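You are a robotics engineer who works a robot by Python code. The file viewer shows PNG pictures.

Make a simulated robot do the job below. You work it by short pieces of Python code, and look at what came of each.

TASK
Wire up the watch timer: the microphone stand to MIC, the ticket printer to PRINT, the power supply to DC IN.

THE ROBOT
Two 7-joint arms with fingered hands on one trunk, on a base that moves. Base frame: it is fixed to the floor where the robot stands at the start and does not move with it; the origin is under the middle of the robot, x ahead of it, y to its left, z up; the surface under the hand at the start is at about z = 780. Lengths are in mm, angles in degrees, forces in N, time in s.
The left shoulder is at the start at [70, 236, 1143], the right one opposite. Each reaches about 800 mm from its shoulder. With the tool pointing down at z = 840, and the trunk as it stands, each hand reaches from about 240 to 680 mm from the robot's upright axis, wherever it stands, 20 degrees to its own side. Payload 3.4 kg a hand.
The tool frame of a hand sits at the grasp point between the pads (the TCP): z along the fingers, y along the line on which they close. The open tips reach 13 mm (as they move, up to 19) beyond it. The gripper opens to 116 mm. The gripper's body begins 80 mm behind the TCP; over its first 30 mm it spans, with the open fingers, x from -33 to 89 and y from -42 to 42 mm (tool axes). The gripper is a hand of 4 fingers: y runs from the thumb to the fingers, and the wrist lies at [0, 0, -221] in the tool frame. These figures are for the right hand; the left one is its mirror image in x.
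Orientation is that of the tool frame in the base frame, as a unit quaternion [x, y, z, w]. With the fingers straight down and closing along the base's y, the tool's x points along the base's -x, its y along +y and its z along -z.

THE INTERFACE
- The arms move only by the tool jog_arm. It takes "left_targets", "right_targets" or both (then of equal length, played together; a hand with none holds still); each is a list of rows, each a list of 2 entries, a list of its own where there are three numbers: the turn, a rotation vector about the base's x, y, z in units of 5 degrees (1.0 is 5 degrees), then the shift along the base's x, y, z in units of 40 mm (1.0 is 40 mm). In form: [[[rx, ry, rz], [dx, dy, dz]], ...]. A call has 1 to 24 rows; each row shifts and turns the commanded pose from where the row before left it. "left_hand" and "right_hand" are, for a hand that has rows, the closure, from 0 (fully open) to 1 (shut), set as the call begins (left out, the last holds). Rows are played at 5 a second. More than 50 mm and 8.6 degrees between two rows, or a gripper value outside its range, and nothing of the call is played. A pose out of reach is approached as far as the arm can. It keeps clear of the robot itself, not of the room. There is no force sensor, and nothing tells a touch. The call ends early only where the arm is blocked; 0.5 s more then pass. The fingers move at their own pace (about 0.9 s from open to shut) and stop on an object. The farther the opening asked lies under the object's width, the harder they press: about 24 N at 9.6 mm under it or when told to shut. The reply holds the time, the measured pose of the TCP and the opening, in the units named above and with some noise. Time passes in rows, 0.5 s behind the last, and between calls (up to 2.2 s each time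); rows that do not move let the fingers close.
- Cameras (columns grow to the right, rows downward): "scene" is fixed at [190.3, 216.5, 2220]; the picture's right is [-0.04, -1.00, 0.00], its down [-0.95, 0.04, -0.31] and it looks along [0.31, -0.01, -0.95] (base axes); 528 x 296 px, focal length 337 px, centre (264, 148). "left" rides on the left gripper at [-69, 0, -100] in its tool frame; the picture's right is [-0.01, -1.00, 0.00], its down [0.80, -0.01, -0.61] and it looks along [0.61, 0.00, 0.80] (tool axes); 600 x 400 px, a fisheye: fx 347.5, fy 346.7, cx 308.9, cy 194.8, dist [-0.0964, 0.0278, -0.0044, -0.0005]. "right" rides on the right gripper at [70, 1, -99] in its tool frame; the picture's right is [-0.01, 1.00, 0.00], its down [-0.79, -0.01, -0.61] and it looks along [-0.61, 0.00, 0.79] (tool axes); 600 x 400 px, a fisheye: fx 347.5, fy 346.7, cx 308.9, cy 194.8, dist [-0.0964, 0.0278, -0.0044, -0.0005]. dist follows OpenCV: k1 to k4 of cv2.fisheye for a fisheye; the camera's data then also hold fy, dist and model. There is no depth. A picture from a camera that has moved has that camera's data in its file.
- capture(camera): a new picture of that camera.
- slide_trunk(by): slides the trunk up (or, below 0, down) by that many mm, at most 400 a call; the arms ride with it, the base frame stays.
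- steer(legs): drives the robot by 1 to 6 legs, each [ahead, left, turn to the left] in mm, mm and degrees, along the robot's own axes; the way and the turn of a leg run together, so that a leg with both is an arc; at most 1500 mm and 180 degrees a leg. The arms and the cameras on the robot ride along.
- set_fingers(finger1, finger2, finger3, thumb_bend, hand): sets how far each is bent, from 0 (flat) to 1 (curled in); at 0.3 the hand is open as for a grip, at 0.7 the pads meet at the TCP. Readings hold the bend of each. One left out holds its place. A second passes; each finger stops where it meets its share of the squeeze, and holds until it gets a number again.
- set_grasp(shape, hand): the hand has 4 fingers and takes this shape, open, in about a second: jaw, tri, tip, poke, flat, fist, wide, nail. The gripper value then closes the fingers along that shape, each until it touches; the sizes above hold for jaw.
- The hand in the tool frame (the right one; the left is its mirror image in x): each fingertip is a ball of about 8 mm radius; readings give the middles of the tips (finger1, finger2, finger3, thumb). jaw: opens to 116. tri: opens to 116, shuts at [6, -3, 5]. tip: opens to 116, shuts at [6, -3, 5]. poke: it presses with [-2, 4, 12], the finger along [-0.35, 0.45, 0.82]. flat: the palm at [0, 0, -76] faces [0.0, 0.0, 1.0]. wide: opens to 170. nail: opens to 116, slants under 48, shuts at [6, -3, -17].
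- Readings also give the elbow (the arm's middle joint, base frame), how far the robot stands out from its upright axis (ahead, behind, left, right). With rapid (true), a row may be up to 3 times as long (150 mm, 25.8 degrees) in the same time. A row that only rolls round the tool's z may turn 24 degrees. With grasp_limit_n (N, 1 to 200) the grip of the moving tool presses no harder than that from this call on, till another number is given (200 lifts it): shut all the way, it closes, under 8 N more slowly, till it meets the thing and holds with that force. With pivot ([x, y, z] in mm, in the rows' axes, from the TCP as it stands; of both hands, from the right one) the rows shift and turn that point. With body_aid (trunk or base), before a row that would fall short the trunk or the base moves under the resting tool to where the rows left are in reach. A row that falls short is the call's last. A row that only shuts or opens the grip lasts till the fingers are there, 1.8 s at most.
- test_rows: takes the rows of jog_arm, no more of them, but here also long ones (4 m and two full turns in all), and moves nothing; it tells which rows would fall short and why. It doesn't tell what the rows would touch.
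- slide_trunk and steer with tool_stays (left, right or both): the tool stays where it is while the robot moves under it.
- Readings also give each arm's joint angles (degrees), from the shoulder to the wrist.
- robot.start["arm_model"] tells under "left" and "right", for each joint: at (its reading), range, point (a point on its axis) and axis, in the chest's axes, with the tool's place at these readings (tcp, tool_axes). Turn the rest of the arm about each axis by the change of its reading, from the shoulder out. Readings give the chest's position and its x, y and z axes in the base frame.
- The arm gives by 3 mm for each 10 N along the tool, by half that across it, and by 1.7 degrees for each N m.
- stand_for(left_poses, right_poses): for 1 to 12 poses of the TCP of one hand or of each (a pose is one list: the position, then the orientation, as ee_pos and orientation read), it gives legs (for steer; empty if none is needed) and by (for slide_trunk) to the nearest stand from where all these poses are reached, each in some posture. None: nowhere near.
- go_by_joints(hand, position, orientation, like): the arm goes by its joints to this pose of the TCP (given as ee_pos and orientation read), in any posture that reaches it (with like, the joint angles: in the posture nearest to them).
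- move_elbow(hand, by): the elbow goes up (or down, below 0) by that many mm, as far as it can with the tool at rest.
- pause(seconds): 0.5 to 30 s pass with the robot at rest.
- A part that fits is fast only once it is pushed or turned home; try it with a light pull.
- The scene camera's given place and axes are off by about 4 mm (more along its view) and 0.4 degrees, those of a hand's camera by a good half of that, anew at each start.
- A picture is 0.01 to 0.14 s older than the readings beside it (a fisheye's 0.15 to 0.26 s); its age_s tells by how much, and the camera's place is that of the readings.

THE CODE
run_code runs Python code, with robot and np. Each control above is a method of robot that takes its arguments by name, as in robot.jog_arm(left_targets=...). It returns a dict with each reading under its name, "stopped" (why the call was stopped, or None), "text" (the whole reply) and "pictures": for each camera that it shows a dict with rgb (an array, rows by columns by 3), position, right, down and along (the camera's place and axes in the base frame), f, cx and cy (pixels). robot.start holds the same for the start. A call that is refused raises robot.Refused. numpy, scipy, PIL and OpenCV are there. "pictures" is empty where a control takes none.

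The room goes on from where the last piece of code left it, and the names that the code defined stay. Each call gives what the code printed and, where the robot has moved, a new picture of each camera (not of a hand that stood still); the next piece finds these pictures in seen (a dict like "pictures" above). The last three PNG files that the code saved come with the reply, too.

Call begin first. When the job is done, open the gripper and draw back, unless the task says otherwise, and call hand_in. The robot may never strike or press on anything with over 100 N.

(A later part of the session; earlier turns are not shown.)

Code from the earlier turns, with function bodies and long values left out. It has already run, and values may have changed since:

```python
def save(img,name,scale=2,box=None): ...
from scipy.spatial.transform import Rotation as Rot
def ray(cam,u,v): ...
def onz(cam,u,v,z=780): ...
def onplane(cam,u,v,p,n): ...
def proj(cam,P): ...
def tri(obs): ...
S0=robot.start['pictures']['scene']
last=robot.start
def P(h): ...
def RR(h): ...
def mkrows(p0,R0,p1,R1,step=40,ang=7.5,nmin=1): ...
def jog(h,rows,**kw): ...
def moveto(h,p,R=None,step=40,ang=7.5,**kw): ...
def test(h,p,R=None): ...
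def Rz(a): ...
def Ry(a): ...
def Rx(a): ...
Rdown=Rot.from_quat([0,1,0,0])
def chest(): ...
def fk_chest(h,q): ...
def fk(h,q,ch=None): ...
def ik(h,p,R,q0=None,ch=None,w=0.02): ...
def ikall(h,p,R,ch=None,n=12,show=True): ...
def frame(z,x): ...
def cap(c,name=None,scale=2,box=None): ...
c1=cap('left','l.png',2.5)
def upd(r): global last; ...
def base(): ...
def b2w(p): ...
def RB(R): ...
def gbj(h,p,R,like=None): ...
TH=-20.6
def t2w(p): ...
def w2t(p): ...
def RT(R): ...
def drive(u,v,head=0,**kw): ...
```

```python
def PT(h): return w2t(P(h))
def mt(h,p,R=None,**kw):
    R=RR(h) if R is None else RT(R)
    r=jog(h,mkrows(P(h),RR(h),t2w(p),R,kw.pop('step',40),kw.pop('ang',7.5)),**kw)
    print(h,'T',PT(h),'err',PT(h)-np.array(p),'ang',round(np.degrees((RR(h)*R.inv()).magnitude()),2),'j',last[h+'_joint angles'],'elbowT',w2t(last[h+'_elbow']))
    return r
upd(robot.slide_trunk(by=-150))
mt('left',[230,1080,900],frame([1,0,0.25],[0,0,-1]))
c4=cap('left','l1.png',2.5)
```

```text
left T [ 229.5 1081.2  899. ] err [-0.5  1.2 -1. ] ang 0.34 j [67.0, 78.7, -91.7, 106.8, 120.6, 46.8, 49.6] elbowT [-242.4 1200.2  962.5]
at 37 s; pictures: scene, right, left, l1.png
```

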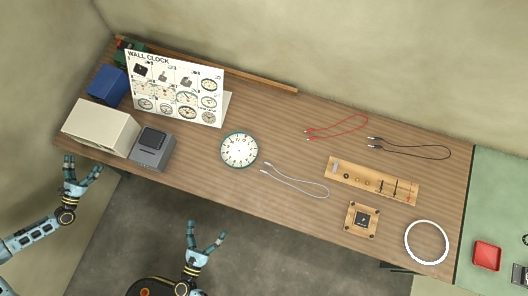

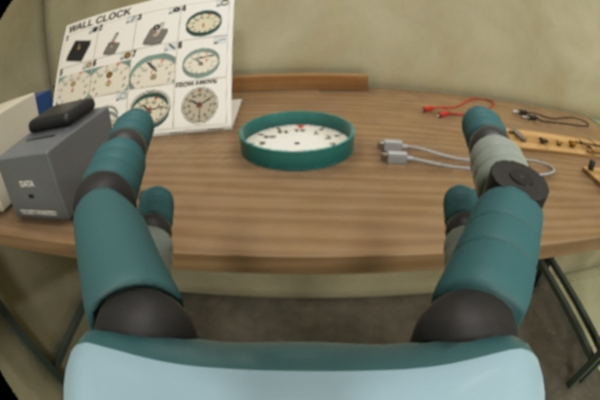

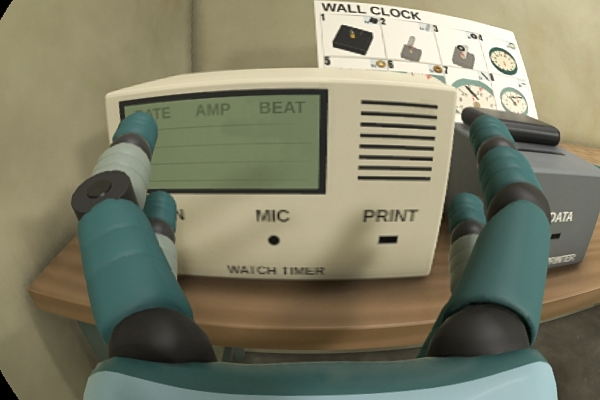

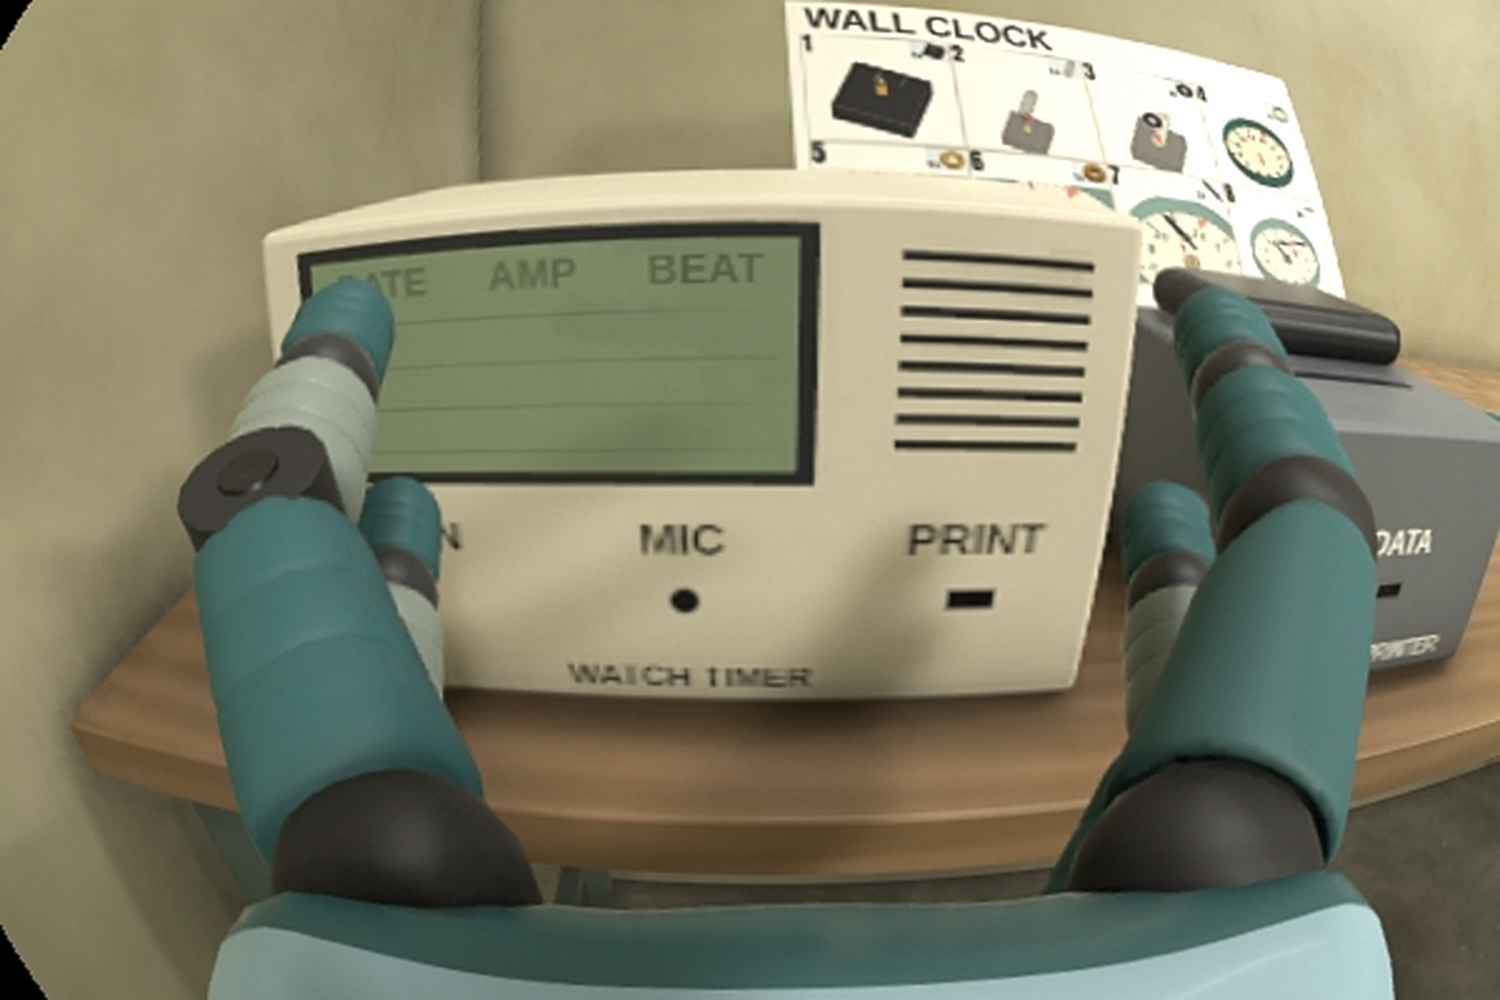

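```python
mt('left',[230,1150,900])
c5=cap('left','l1.png',2)
upd(robot.slide_trunk(by=200))
mt('left',[400,1170,1100],frame([1,0,-0.1],[0,0,-1]))
c6=cap('left','l2.png',2.5)
```

```text
left T [ 229.5 1147.8  902. ] err [-0.5 -2.2  2. ] ang 0.25 j [66.0, 82.9, -90.1, 98.7, 109.2, 41.0, 65.3] elbowT [-262.  1207.7  974.7]
left T [ 402.3 1170.8 1102.2] err [2.3 0.8 2.2] ang 0.36 j [87.0, 49.5, -101.4, 47.0, 75.5, 6.2, 111.8] elbowT [-117.1 1126.7 1182.9]
at 44 s; pictures: scene, right, left, l1.png, l2.png
```

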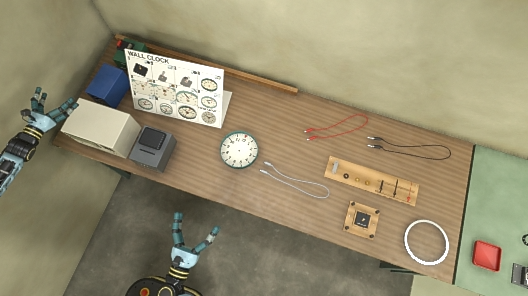

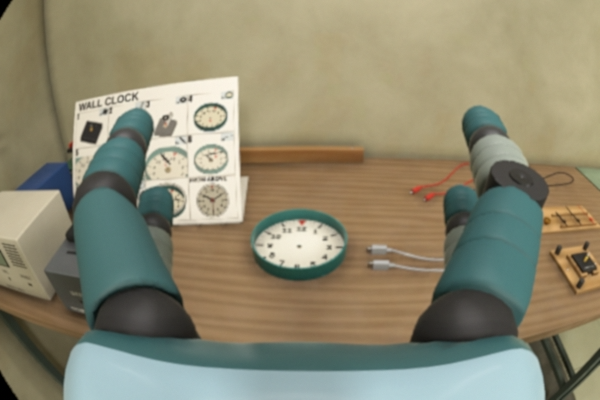

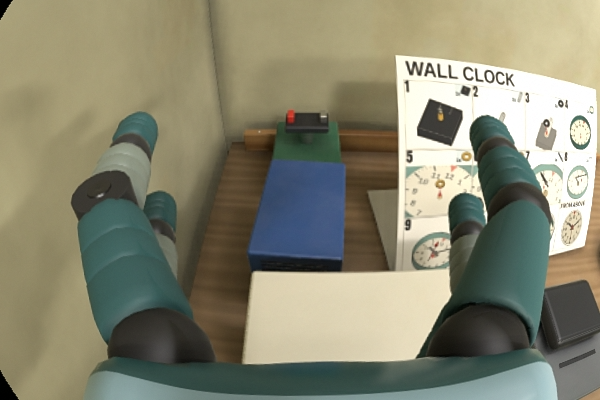

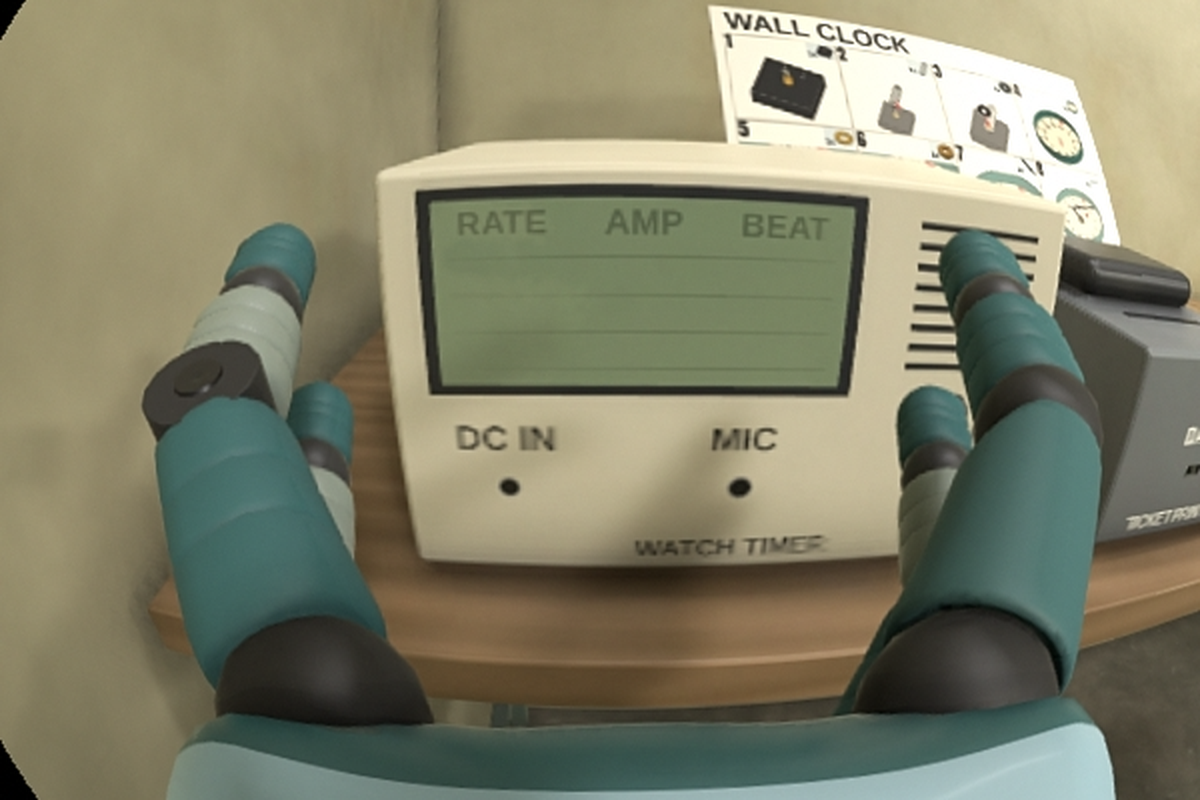

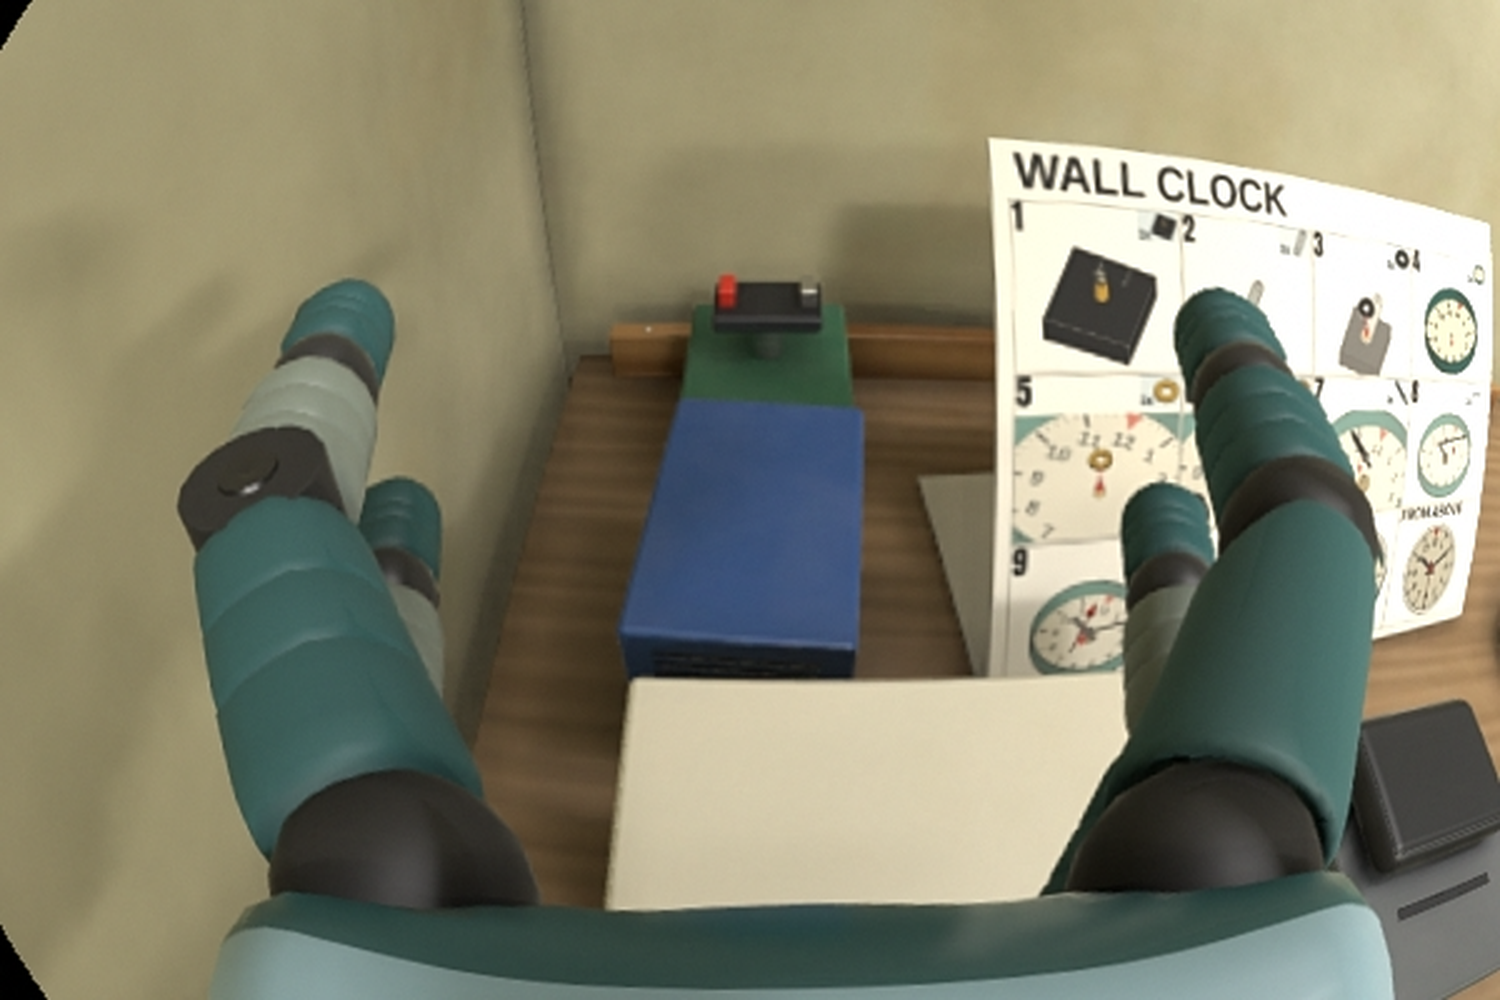

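```python
def T3(obs):
    p,e=tri(obs); return w2t(p),e
print('card top-left',T3([(c6,990/2.5,138/2.5),(S0,375/3,148/3),(c4,785/2.5,3/2.5)]))
print('card top-right',T3([(c6,1492/2.5,224/2.5),(S0,672/3,208/3),(c4,1283/2.5,80/2.5)]))
def s7(u,v): return (S0,40+u/7,20+v/7)
print('timer top front left',T3([s7(145,773),(c4,264/2.5,236/2.5),(c5,377/2,178/2)]))
print('timer top front right',T3([s7(510,893),(c4,1140/2.5,226/2.5),(c5,1065/2,210/2)]))
print('timer top back left',T3([s7(277,546),(c6,630/2.5,680/2.5)]))
print('timer bottom front right',T3([s7(603,968),(c4,1075/2.5,688/2.5)]))
print('timer bottom front left',w2t(onz(c5,421/2,560/2)))
print('DC IN / MIC',T3([(c4,684/2.5,600/2.5),(c5,739/2,487/2)]))
print('psu top fl',T3([s7(321,498),(c6,621/2.5,632/2.5)]))
print('psu top fr',T3([s7(446,553),(c6,859/2.5,646/2.5)]))
print('psu top bl',T3([s7(450,304),(c6,680/2.5,400/2.5)]))
print('psu top br',T3([s7(576,350),(c6,864/2.5,409/2.5)]))
print('mic top bl',T3([s7(590,130),(c6,694/2.5,307/2.5)]))
print('mic top br',T3([s7(724,166),(c6,843/2.5,306/2.5)]))
print('mic red',T3([s7(553,155),(c6,727/2.5,283/2.5)]))
print('table back left',w2t(onz(c6,580/2.5,357/2.5)),'front left',w2t(onz(c5,150/2,605/2)),w2t(onz(c4,72/2.5,727/2.5)))
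print('wall corner floor', w2t(onz(c1,880/2.5,572/2.5,0)), w2t(onz(c1,440/2.5,540/2.5,0)), w2t(onz(c1,0,487/2.5,0)))
print('leg', w2t(onz(c1,890/2.5,602/2.5,0)))
```

```text
card top-left (array([ 699.9, 1067.4, 1042.9]), [2.7, 3.4, 2.0])
card top-right (array([ 737.5,  649.2, 1045.7]), [1.3, 2.9, 3.6])
timer top front left (array([ 319.7, 1221.2,  928. ]), [1.0, 2.6, 2.1])
timer top front right (array([320.3, 987.1, 927.3]), [1.8, 0.5, 1.6])
timer top back left (array([ 477.4, 1220.6,  928.1]), [2.0, 2.0])
timer bottom front right (array([316.7, 985.3, 788.5]), [1.6, 1.6])
timer bottom front left [ 327.  1225.2  780. ]
DC IN / MIC (array([ 327.5, 1104.7,  816.3]), [0.7, 0.7])
psu top fl (array([ 524.7, 1233.8,  895. ]), [1.1, 1.1])
psu top fr (array([ 512.7, 1136.9,  902.6]), [1.3, 1.3])
psu top bl (array([ 675.5, 1219.6,  898.7]), [2.3, 2.3])
psu top br (array([ 667.9, 1123.8,  901. ]), [0.3, 0.3])
mic top bl (array([ 851.4, 1227.1,  849.8]), [3.3, 3.3])
mic top br (array([ 848.8, 1120.9,  855. ]), [0.4, 0.4])
mic red (array([ 794.6, 1200.8,  904.3]), [0.7, 0.7])
table back left [ 894.3 1331.7  780. ] front left [ 276.5 1335.6  780. ] [ 274.5 1331.2  780. ]
wall corner floor [ 316.9 1352.7    0. ] [-430.  1355.8    0. ] [-1917.1  1365.9     0. ]
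leg [ 332.5 1296.9    0. ]
at 44 s; pictures: none, as the robot has not moved
```

```python
upd(robot.slide_trunk(by=60))
drive(-200,720)
print(PT('left'),PT('right'))
test('left',t2w([560,1180,1060]),RT(frame([1,0,-0.6],[0,0,-1])))
```

```text
base T [-192.6  723.6    0. ] -0.1999999999999993 stands out [805.0, 263.0, 549.0, 536.0]
[ 591.8 1195.9 1161. ] [ 342.6  526.4 1190. ]
left hand would fall short: row 7, 8 (row 7: joint 3, 7 at its end (1 is at the shoulder); short by 6.0 mm and 2.0 degrees; another posture of the arm reaches the last pose; with body_aid the robot looks for a place from which the rows are in reach)
left fingertips at the last pose, as now bent (base frame): [[977.0, 962.0, 1073.0], [959.0, 969.0, 1040.0], [912.0, 846.0, 1040.0], [931.0, 839.0, 1073.0]]
at 48 s; pictures: scene, right, left
```

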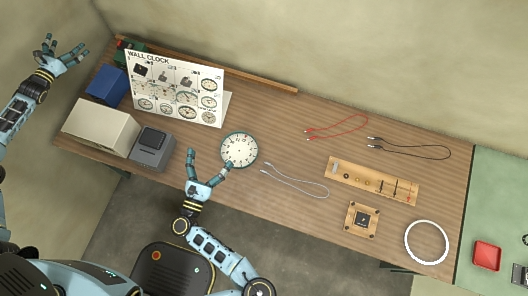

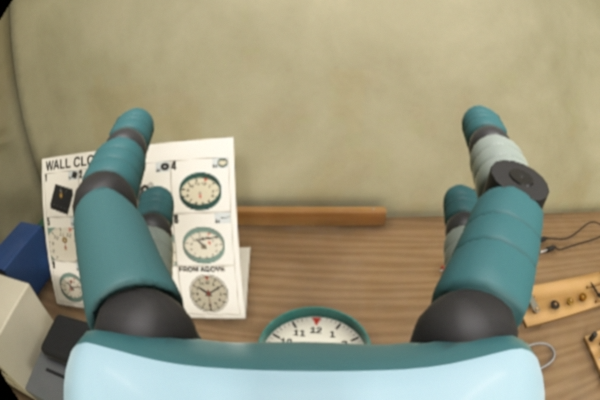

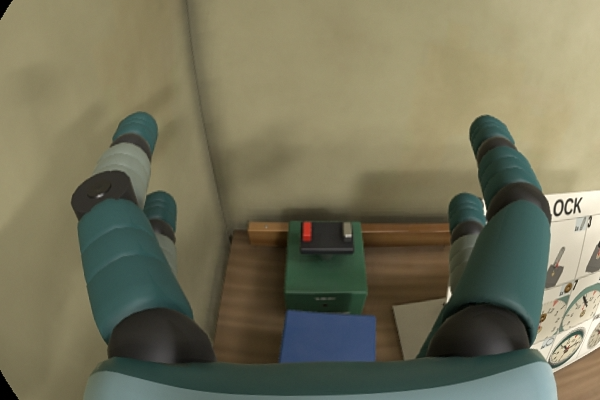

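```python
c7=seen['left']
mt('left',[560,1180,1100],frame([1,0,-0.35],[0,0,-1]))
c8=cap('left','l1.png',2.5)
mt('left',[470,1180,1130],frame([1,0,-0.35],[0,0,-1]))
c9=cap('left','l2.png',2.5)
```

```text
left T [ 562.4 1180.7 1097.4] err [ 2.4  0.7 -2.6] ang 0.11 j [79.8, 56.5, -88.8, 60.2, 68.3, -10.7, 111.2] elbowT [  49.7 1170.  1223.9]
left T [ 468.6 1178.6 1131.4] err [-1.4 -1.4  1.4] ang 0.16 j [70.6, 78.2, -75.5, 92.3, 44.3, -20.0, 134.4] elbowT [ -41.6 1221.6 1229.7]
at 50 s; pictures: scene, left, l1.png, l2.png
```

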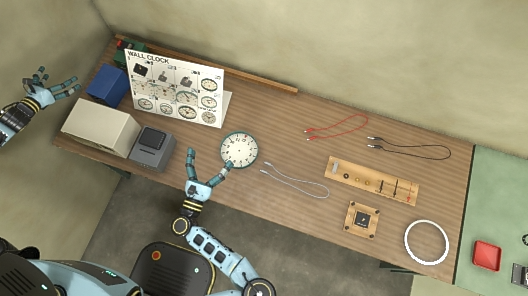

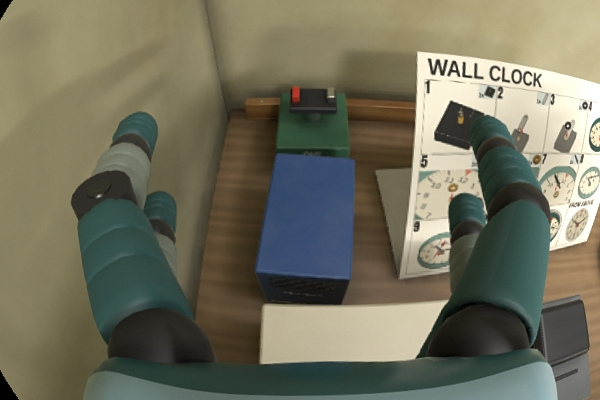

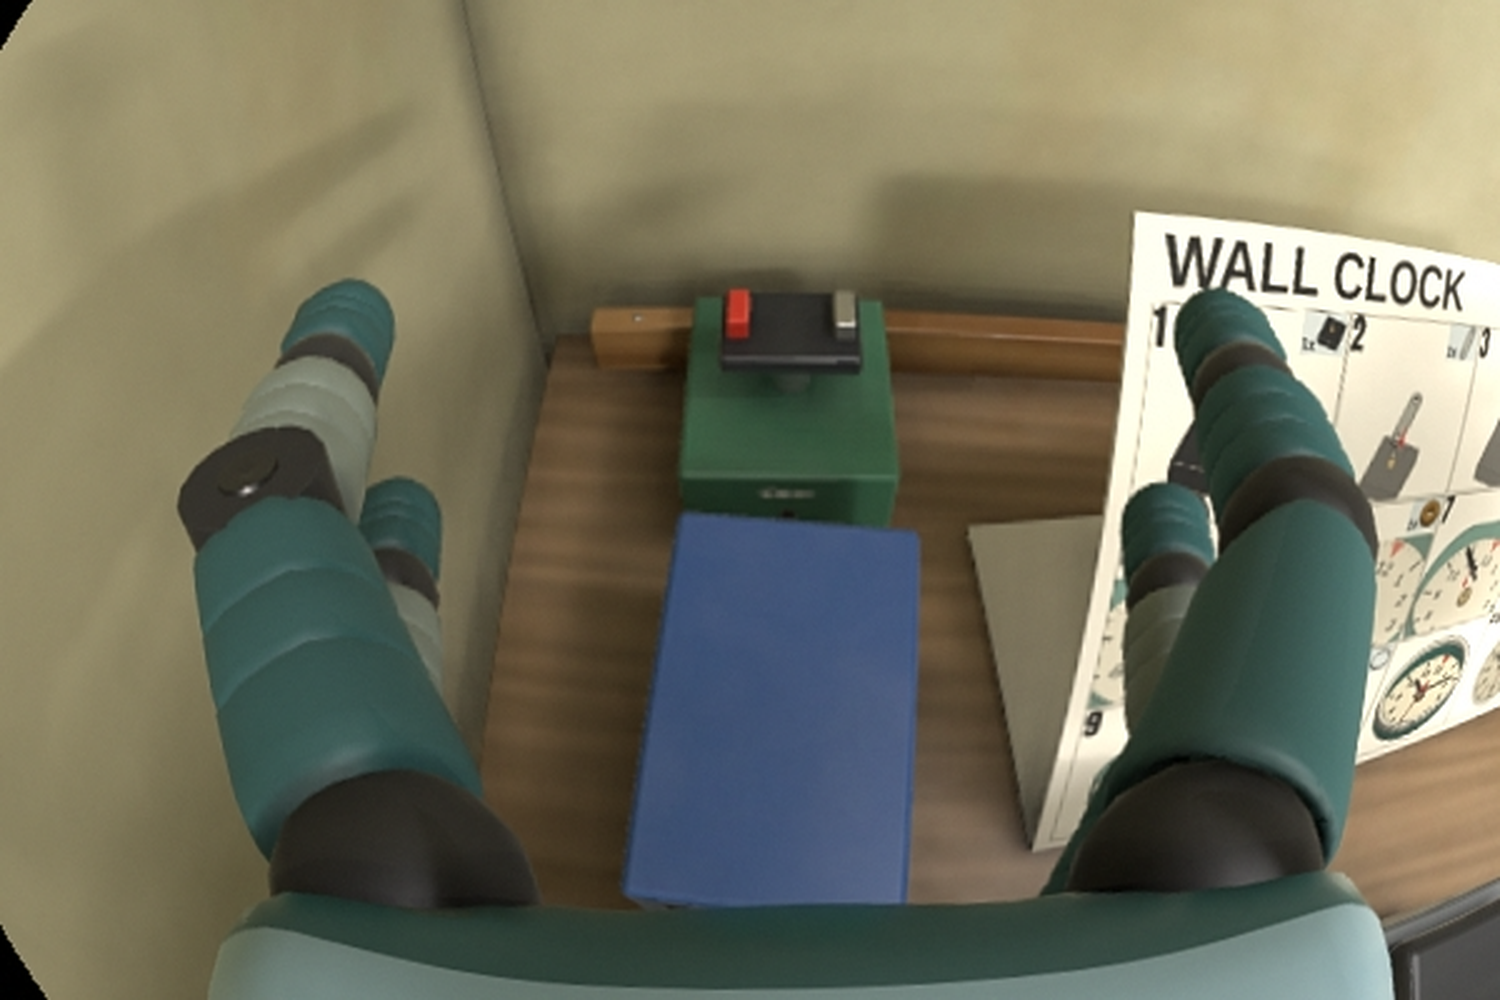

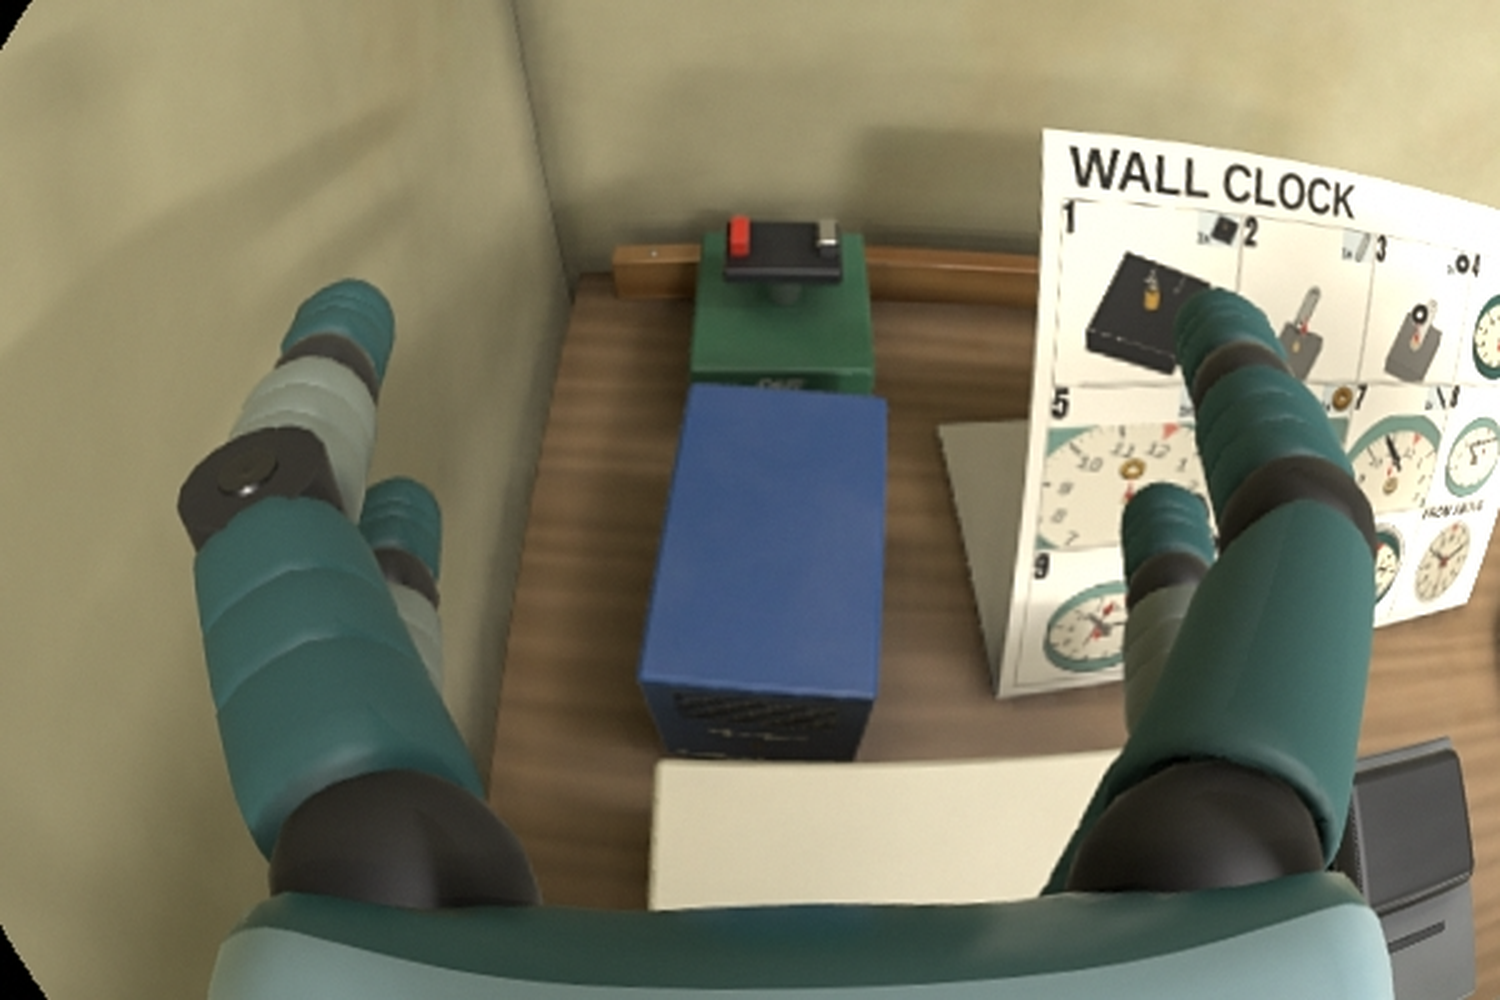

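```python
def q(c,u,v,s=2.5): return (c,u/s,v/s)
print('psu bl',T3([q(c8,680,514),q(c9,692,385),s7(450,304)]))
print('psu br',T3([q(c8,919,533),q(c9,887,398),s7(576,350)]))
print('psu fl',T3([q(c8,623,893),q(c9,640,681),s7(321,498)]))
print('psu fr',T3([q(c9,876,697),s7(446,553)]))
print('mic fl',T3([q(c8,680,476),q(c9,692,368),s7(512,273)]))
print('mic fr',T3([q(c8,899,477),q(c9,875,368)]))
print('mic bl',T3([q(c8,696,298),q(c9,702,234),s7(590,130)]))
print('mic br',T3([q(c8,881,302),q(c9,863,235),s7(724,166)]))
print('mic socket',T3([q(c8,788,515),(c7,324.5,310.5)]))
for n,p in dict(cardfoot=(1033,849),cardback=(968,527),rail=(700,372),rail2=(1100,380),tableleft=(490,720)).items(): print(n,w2t(onz(c8,p[0]/2.5,p[1]/2.5,780)))
print('timer back', w2t(onz(c9,657/2.5,762/2.5,928)), w2t(onz(c9,1100/2.5,753/2.5,928)))
save(c7['rgb'],'l1.png',6,(230,200,430,360))
```

```text
psu bl (array([ 674.5, 1217.8,  898.9]), [1.0, 1.9, 0.9])
psu br (array([ 665.4, 1122.3,  902.3]), [2.4, 1.1, 1.5])
psu fl (array([ 521.6, 1231.7,  897. ]), [1.4, 1.1, 1.6])
psu fr (array([ 512.8, 1137.1,  901.1]), [0.8, 0.8])
mic fl (array([ 730. , 1225.1,  847.6]), [2.6, 2.2, 0.7])
mic fr (array([ 702.2, 1124.4,  883.7]), [0.2, 0.2])
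mic bl (array([ 850.2, 1224.8,  850.2]), [1.7, 3.2, 1.6])
mic br (array([ 846.1, 1118.7,  855.3]), [3.6, 1.4, 2.2])
mic socket (array([ 726.1, 1172.7,  811.9]), [1.5, 1.5])
cardfoot [ 550.  1049.8  780. ]
cardback [ 738.2 1067.7  780. ]
rail [ 852.7 1225.3  780. ]
rail2 [852.9 957.5 780. ]
tableleft [ 618.9 1326.3  780. ]
timer back [ 478.2 1219.9  928. ] [ 476.7 1054.8  928. ]
at 50 s; pictures: l1.png
```

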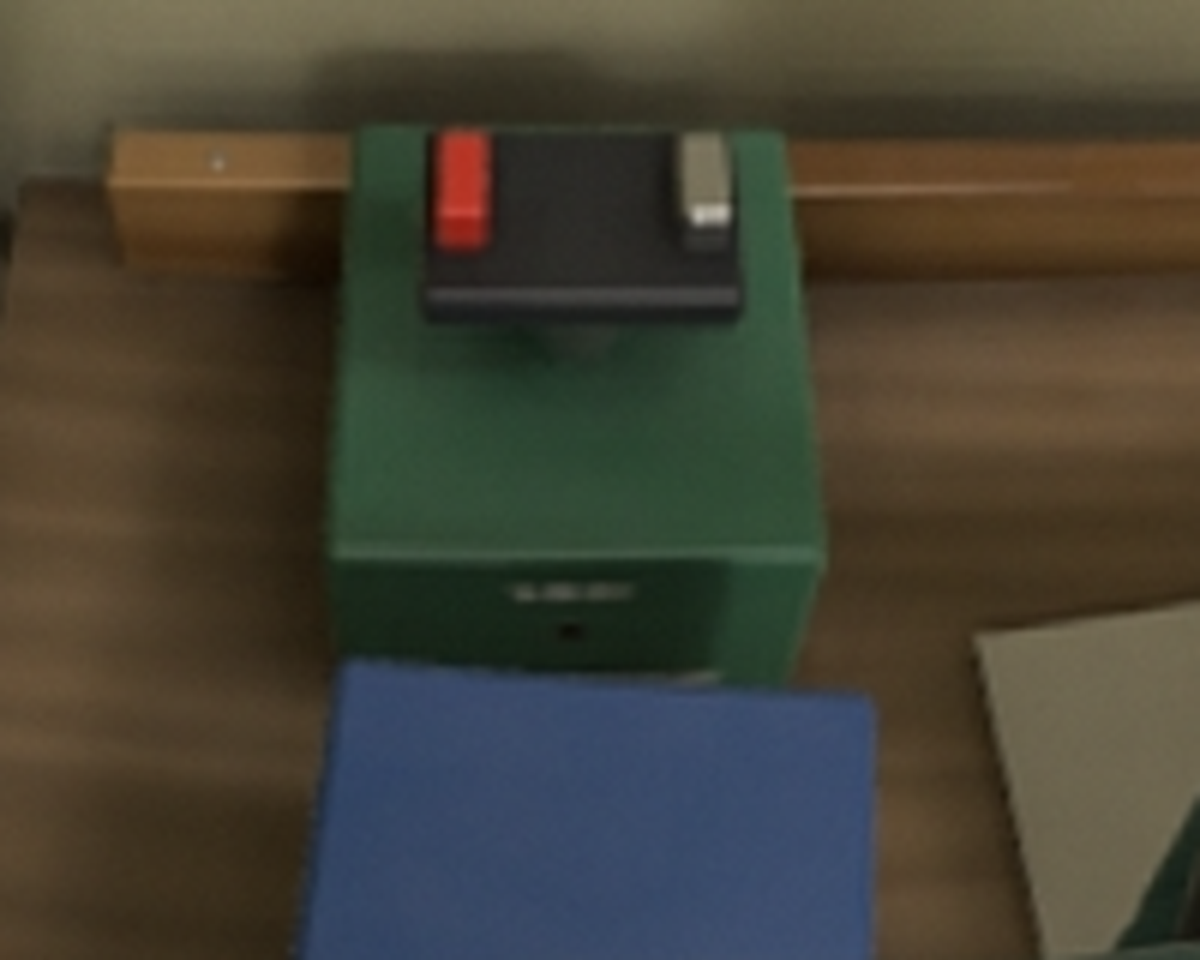

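```python
drive(-300,600)
print(PT('left'),PT('right'))
Rl=RT(frame([0.6,-0.8,0],[0,0,-1]))
ikall('left',t2w([230,700,1150]),Rl)
test('left',t2w([230,700,1150]),Rl)
```

```text
base T [-300.3  598.2    0. ] 0.40000000000000213 stands out [686.0, 263.0, 560.0, 536.0]
[ 357.8 1061.2 1131. ] [ 238.1  408.7 1189.6]
[ 70.7  69.1 -87.4 117.6  56.1  11.  110.1] margin 26 elbow [ 271.1 1056.5 1210.9]
[  78.1   69.   -95.7  117.6 -116.5  -13.1  -75.7] margin 26 elbow [ 274.4 1055.2 1222.4]
[  14.8   43.4  -18.6  117.7  -85.7   28.2 -131.3] margin 26 elbow [ 212.2 1009.8 1059.8]
every row is in reach
left fingertips at the last pose, as now bent (base frame): [[527.0, 587.0, 1169.0], [527.0, 587.0, 1131.0], [400.0, 550.0, 1131.0], [400.0, 550.0, 1169.0]]
at 52 s; pictures: scene, right, left
```

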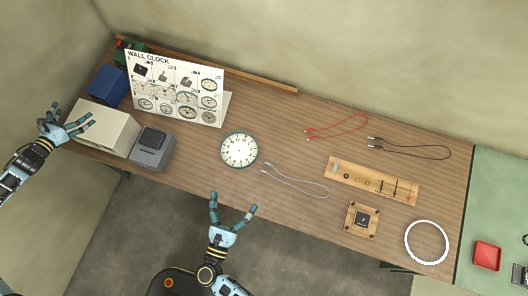

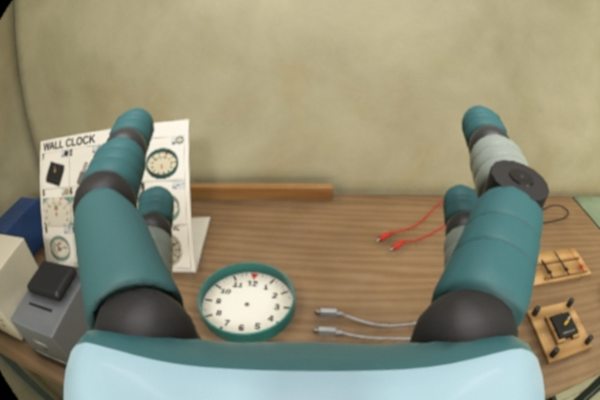

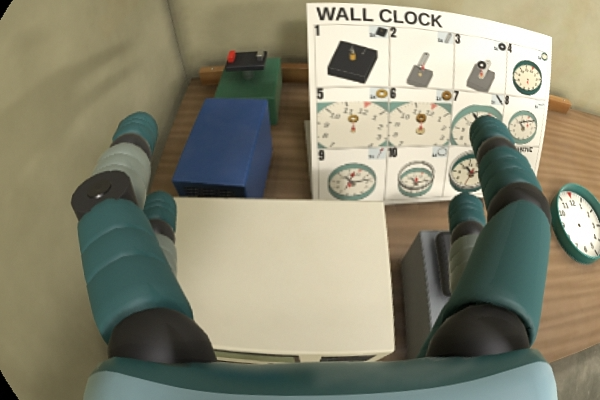

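```python
mt('left',[230,640,1220],frame([0.2,-1,0.1],[0,0,-1]))
test('right',t2w([270,400,1190]),RT(frame([1,0,0],[0,1,0])))
mt('right',[300,420,1190],frame([1,0,0],[0,1,0]))
a=cap('left','l1.png',2)
```

```text
left T [ 231.7  638.6 1219.8] err [ 1.7 -1.4 -0.2] ang 0.49 j [48.0, 44.3, -44.2, 98.2, 142.8, -41.2, 17.7] elbowT [ -65.1 1016.3 1125.2]
every row is in reach
right fingertips at the last pose, as now bent (base frame): [[406.0, 296.0, 1255.0], [392.0, 261.0, 1255.0], [392.0, 261.0, 1123.0], [406.0, 296.0, 1123.0]]
right T [ 299.9  420.5 1189.4] err [-0.1  0.5 -0.6] ang 0.34 j [45.2, 51.0, -53.8, 125.3, 164.0, 63.9, -105.1] elbowT [ -83.3  169.8 1129.3]
at 60 s; pictures: scene, right, left, l1.png
```

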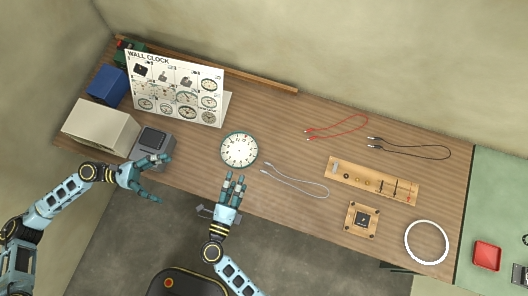

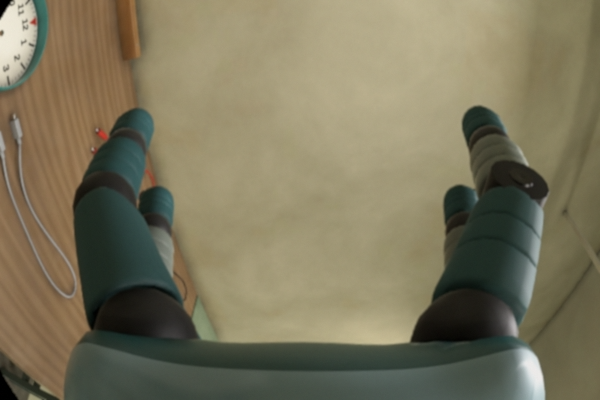

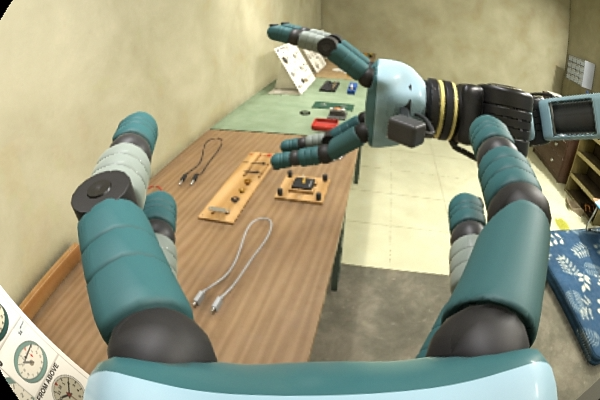

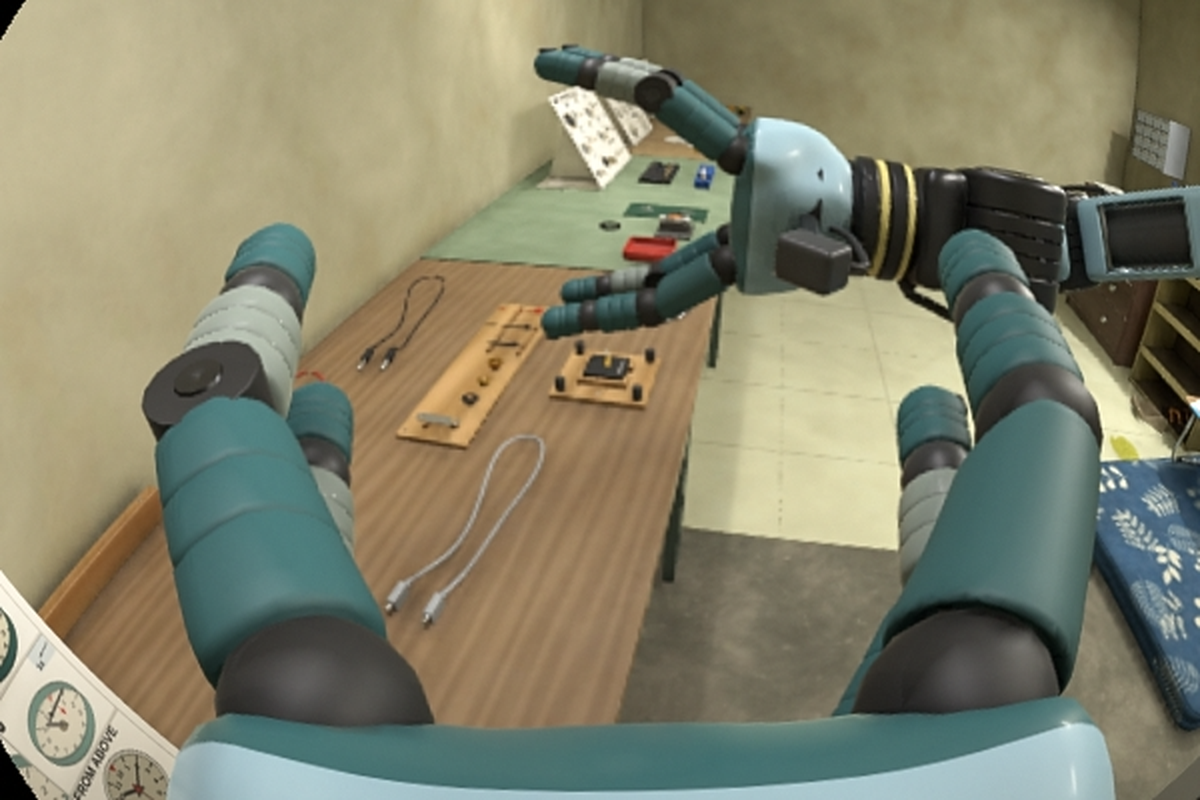

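```python
def grip(h,c,n=1,**kw):
    r=upd(robot.jog_arm(**{h+'_targets':[[[0,0,0],[0,0,0]]]*n,h+'_hand':float(c)},**kw))
    print(h,last[h+'_shape'],'c',c,'gap',last[h+'_finger_gap'],'tips',last[h+'_fingertips'],'bend',last[h+'_bend']); return r
def shape(h,s):
    upd(robot.set_grasp(shape=s,hand=h)); print(h,s,'gap',last[h+'_finger_gap'],'tips',last[h+'_fingertips'])
mt('right',[300,450,1130])
ims=[]
def snap(c,box=None):
    a=cap(c)['rgb']; ims.append(a if box is None else a[box[1]:box[3],box[0]:box[2]])
def sheet(name,cols=3,scale=2):
    L=list(ims)
    while len(L)%cols: L.append(np.zeros_like(L[0]))
    save(np.vstack([np.hstack(L[i:i+cols]) for i in range(0,len(L),cols)]),name,scale)
bx=(200,50,470,300)
grip('right',0.2);snap('left',bx)
shape('right','wide');grip('right',0.45);snap('left',bx)
shape('right','tip');grip('right',0.9);snap('left',bx)
shape('right','nail');grip('right',0.75);snap('left',bx)
grip('right',0.9);snap('left',bx)
shape('right','tri');grip('right',0.9);snap('left',bx)
sheet('l1.png')
```

```text
right T [ 300.2  450.8 1128.9] err [ 0.2  0.8 -1.1] ang 0.19 j [39.3, 44.2, -59.3, 119.0, 150.1, 63.2, -99.2] elbowT [ -84.1  195.2 1102. ]
right jaw c 0.2 gap 92.8 tips [[18.7, 53.8, 5.2], [-19.3, 53.5, 5.1], [-19.3, -53.5, 4.9], [18.8, -54.3, 4.7]] bend [0.39, 0.38, 0.38, 0.38]
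right wide gap 170.1 tips [[19.1, 93.6, -13.3], [-19.0, 92.8, -12.0], [-18.6, -92.9, -12.2], [19.8, -94.0, -13.7]]
right wide c 0.45 gap 93.6 tips [[19.2, 54.5, 5.7], [-18.5, 53.5, 5.0], [-18.9, -53.9, 4.7], [19.0, -54.9, 4.6]] bend [0.38, 0.38, 0.38, 0.38]
right tip gap 115.9 tips [[19.3, 66.2, 5.8], [-19.0, 66.2, 5.6], [-19.0, -65.8, 4.8], [18.8, -65.8, 4.9]]
right tip c 0.9 gap 11.3 tips [[19.4, 13.5, 4.7], [-18.0, 13.0, 4.4], [-19.3, -13.9, 4.1], [18.0, -13.3, 5.3]] bend [0.66, 0.66, 0.66, 0.66]
right nail gap 115.0 tips [[18.7, 65.5, 5.0], [-19.5, 64.5, 4.7], [-18.9, -65.3, 4.7], [19.2, -64.5, 4.7]]
right nail c 0.75 gap 28.3 tips [[18.6, 22.3, -16.7], [-19.1, 22.0, -17.0], [-18.0, -22.1, -17.1], [19.4, -22.2, -17.5]] bend [0.64, 0.64, 0.64, 0.48]
right nail c 0.9 gap 11.4 tips [[19.4, 11.3, -18.9], [-19.3, 12.6, -18.0], [-18.9, -13.9, -17.5], [18.7, -13.5, -17.8]] bend [0.73, 0.72, 0.72, 0.48]
right tri gap 112.7 tips [[19.0, 63.2, 5.1], [-18.7, 62.8, 5.0], [-18.8, -63.1, 4.9], [18.5, -64.2, 5.4]]
right tri c 0.9 gap 11.1 tips [[19.2, 13.1, 4.9], [-19.2, 13.3, 4.3], [-19.1, -13.1, 5.4], [19.1, -13.3, 4.3]] bend [0.67, 0.66, 0.66, 0.66]
at 75 s; pictures: scene, right, l1.png
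```

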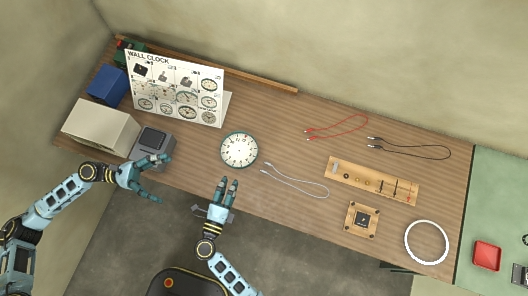

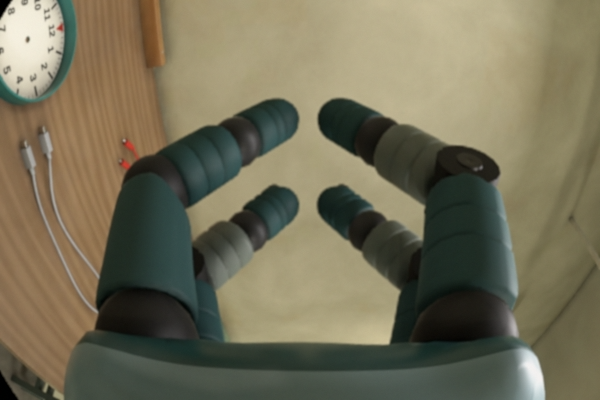

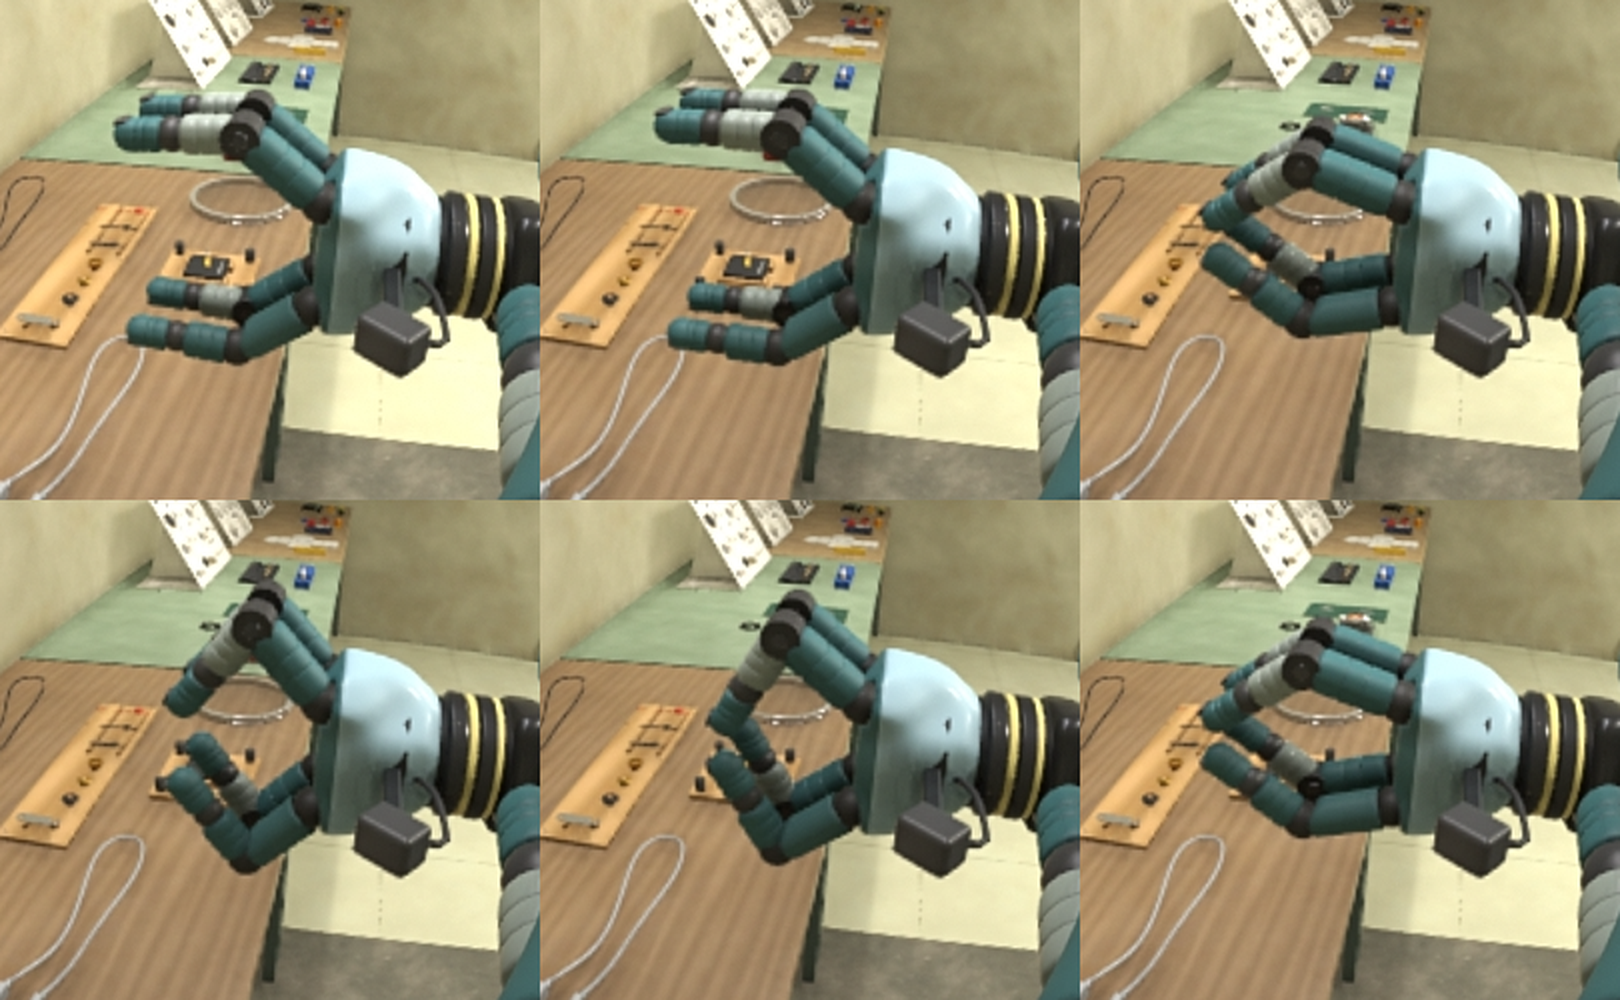

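```python
shape('right','jaw')
RBl=Rot.from_quat([1,0,0,0]); RBr=Rdown
b=w2t([*base()[:2],0]); print(b,last['chest position'])
ikall('left',t2w([b[0]+480,b[1]+220,1020]),RT(RBl))
ikall('right',t2w([b[0]+480,b[1]-220,1020]),RT(RBr))
```

```text
right jaw gap 114.8 tips [[19.1, 64.2, 5.1], [-19.2, 63.1, 5.5], [-18.9, -63.8, 5.1], [18.7, -65.0, 5.0]]
[-300.3  598.3    0. ] [-69.8, 666.6, 1258.1]
[ 95.5  49.9 -99.6 100.2 -87.5  84.  139.5] margin 31 elbow [ 326.2  977.  1271.7]
[ 92.1  50.2 -95.5 100.2  90.6 -86.  -40.5] margin 29 elbow [ 326.2  977.8 1262.2]
[ 82.6  50.2 -83.7 100.2 -94.6  91.5 139.3] margin 23 elbow [ 325.1  978.1 1235.6]
[ 95.   51.9 -99.1 101.1 -88.   84.3 139.2] margin 31 elbow [  22.4  171.2 1270.5]
[ 86.8  52.3 -88.9 101.1  87.8 -88.9 -40.8] margin 26 elbow [  21.2  170.6 1248.3]
[ 74.3  51.  -73.3 101.1 -98.8  96.  138.6] margin 19 elbow [  21.   174.2 1214. ]
[-57.  138.2  44.2 101.2 111.4 -65.1 -44.9] margin 9 elbow [  35.7  199.  1359.7]
at 76 s; pictures: scene, right
```

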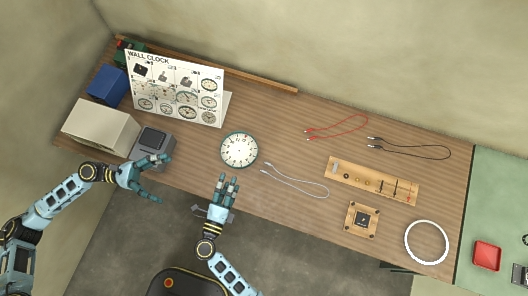

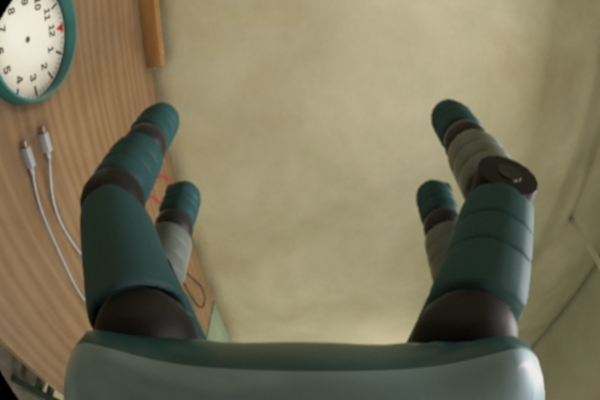

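```python
QB=[92,50,-95,100,90,-86,-40]
gbj('right',t2w([b[0]+460,b[1]-260,1060]),RT(RBr),QB)
gbj('left',t2w([b[0]+460,b[1]+200,1060]),RT(RBl),QB)
```

```text
Traceback (most recent call last):
  File "code23", line 3, in <module>
    gbj('right',t2w([b[0]+460,b[1]-260,1060]),RT(RBr),QB)
    ~~~^^^^^^^^^^^^^^^^^^^^^^^^^^^^^^^^^^^^^^^^^^^^^^^^^^
  File "code10", line 9, in gbj
    r=upd(robot.go_by_joints(hand=h,position=[float(a) for a in p],orientation=[float(a) for a in R.as_quat()],**kw))
          ~~~~~~~~~~~~~~~~~~^^^^^^^^^^^^^^^^^^^^^^^^^^^^^^^^^^^^^^^^^^^^^^^^^^^^^^^^^^^^^^^^^^^^^^^^^^^^^^^^^^^^^^^^
Refused: it found no way there; nothing moved
at 76 s; pictures: scene
```

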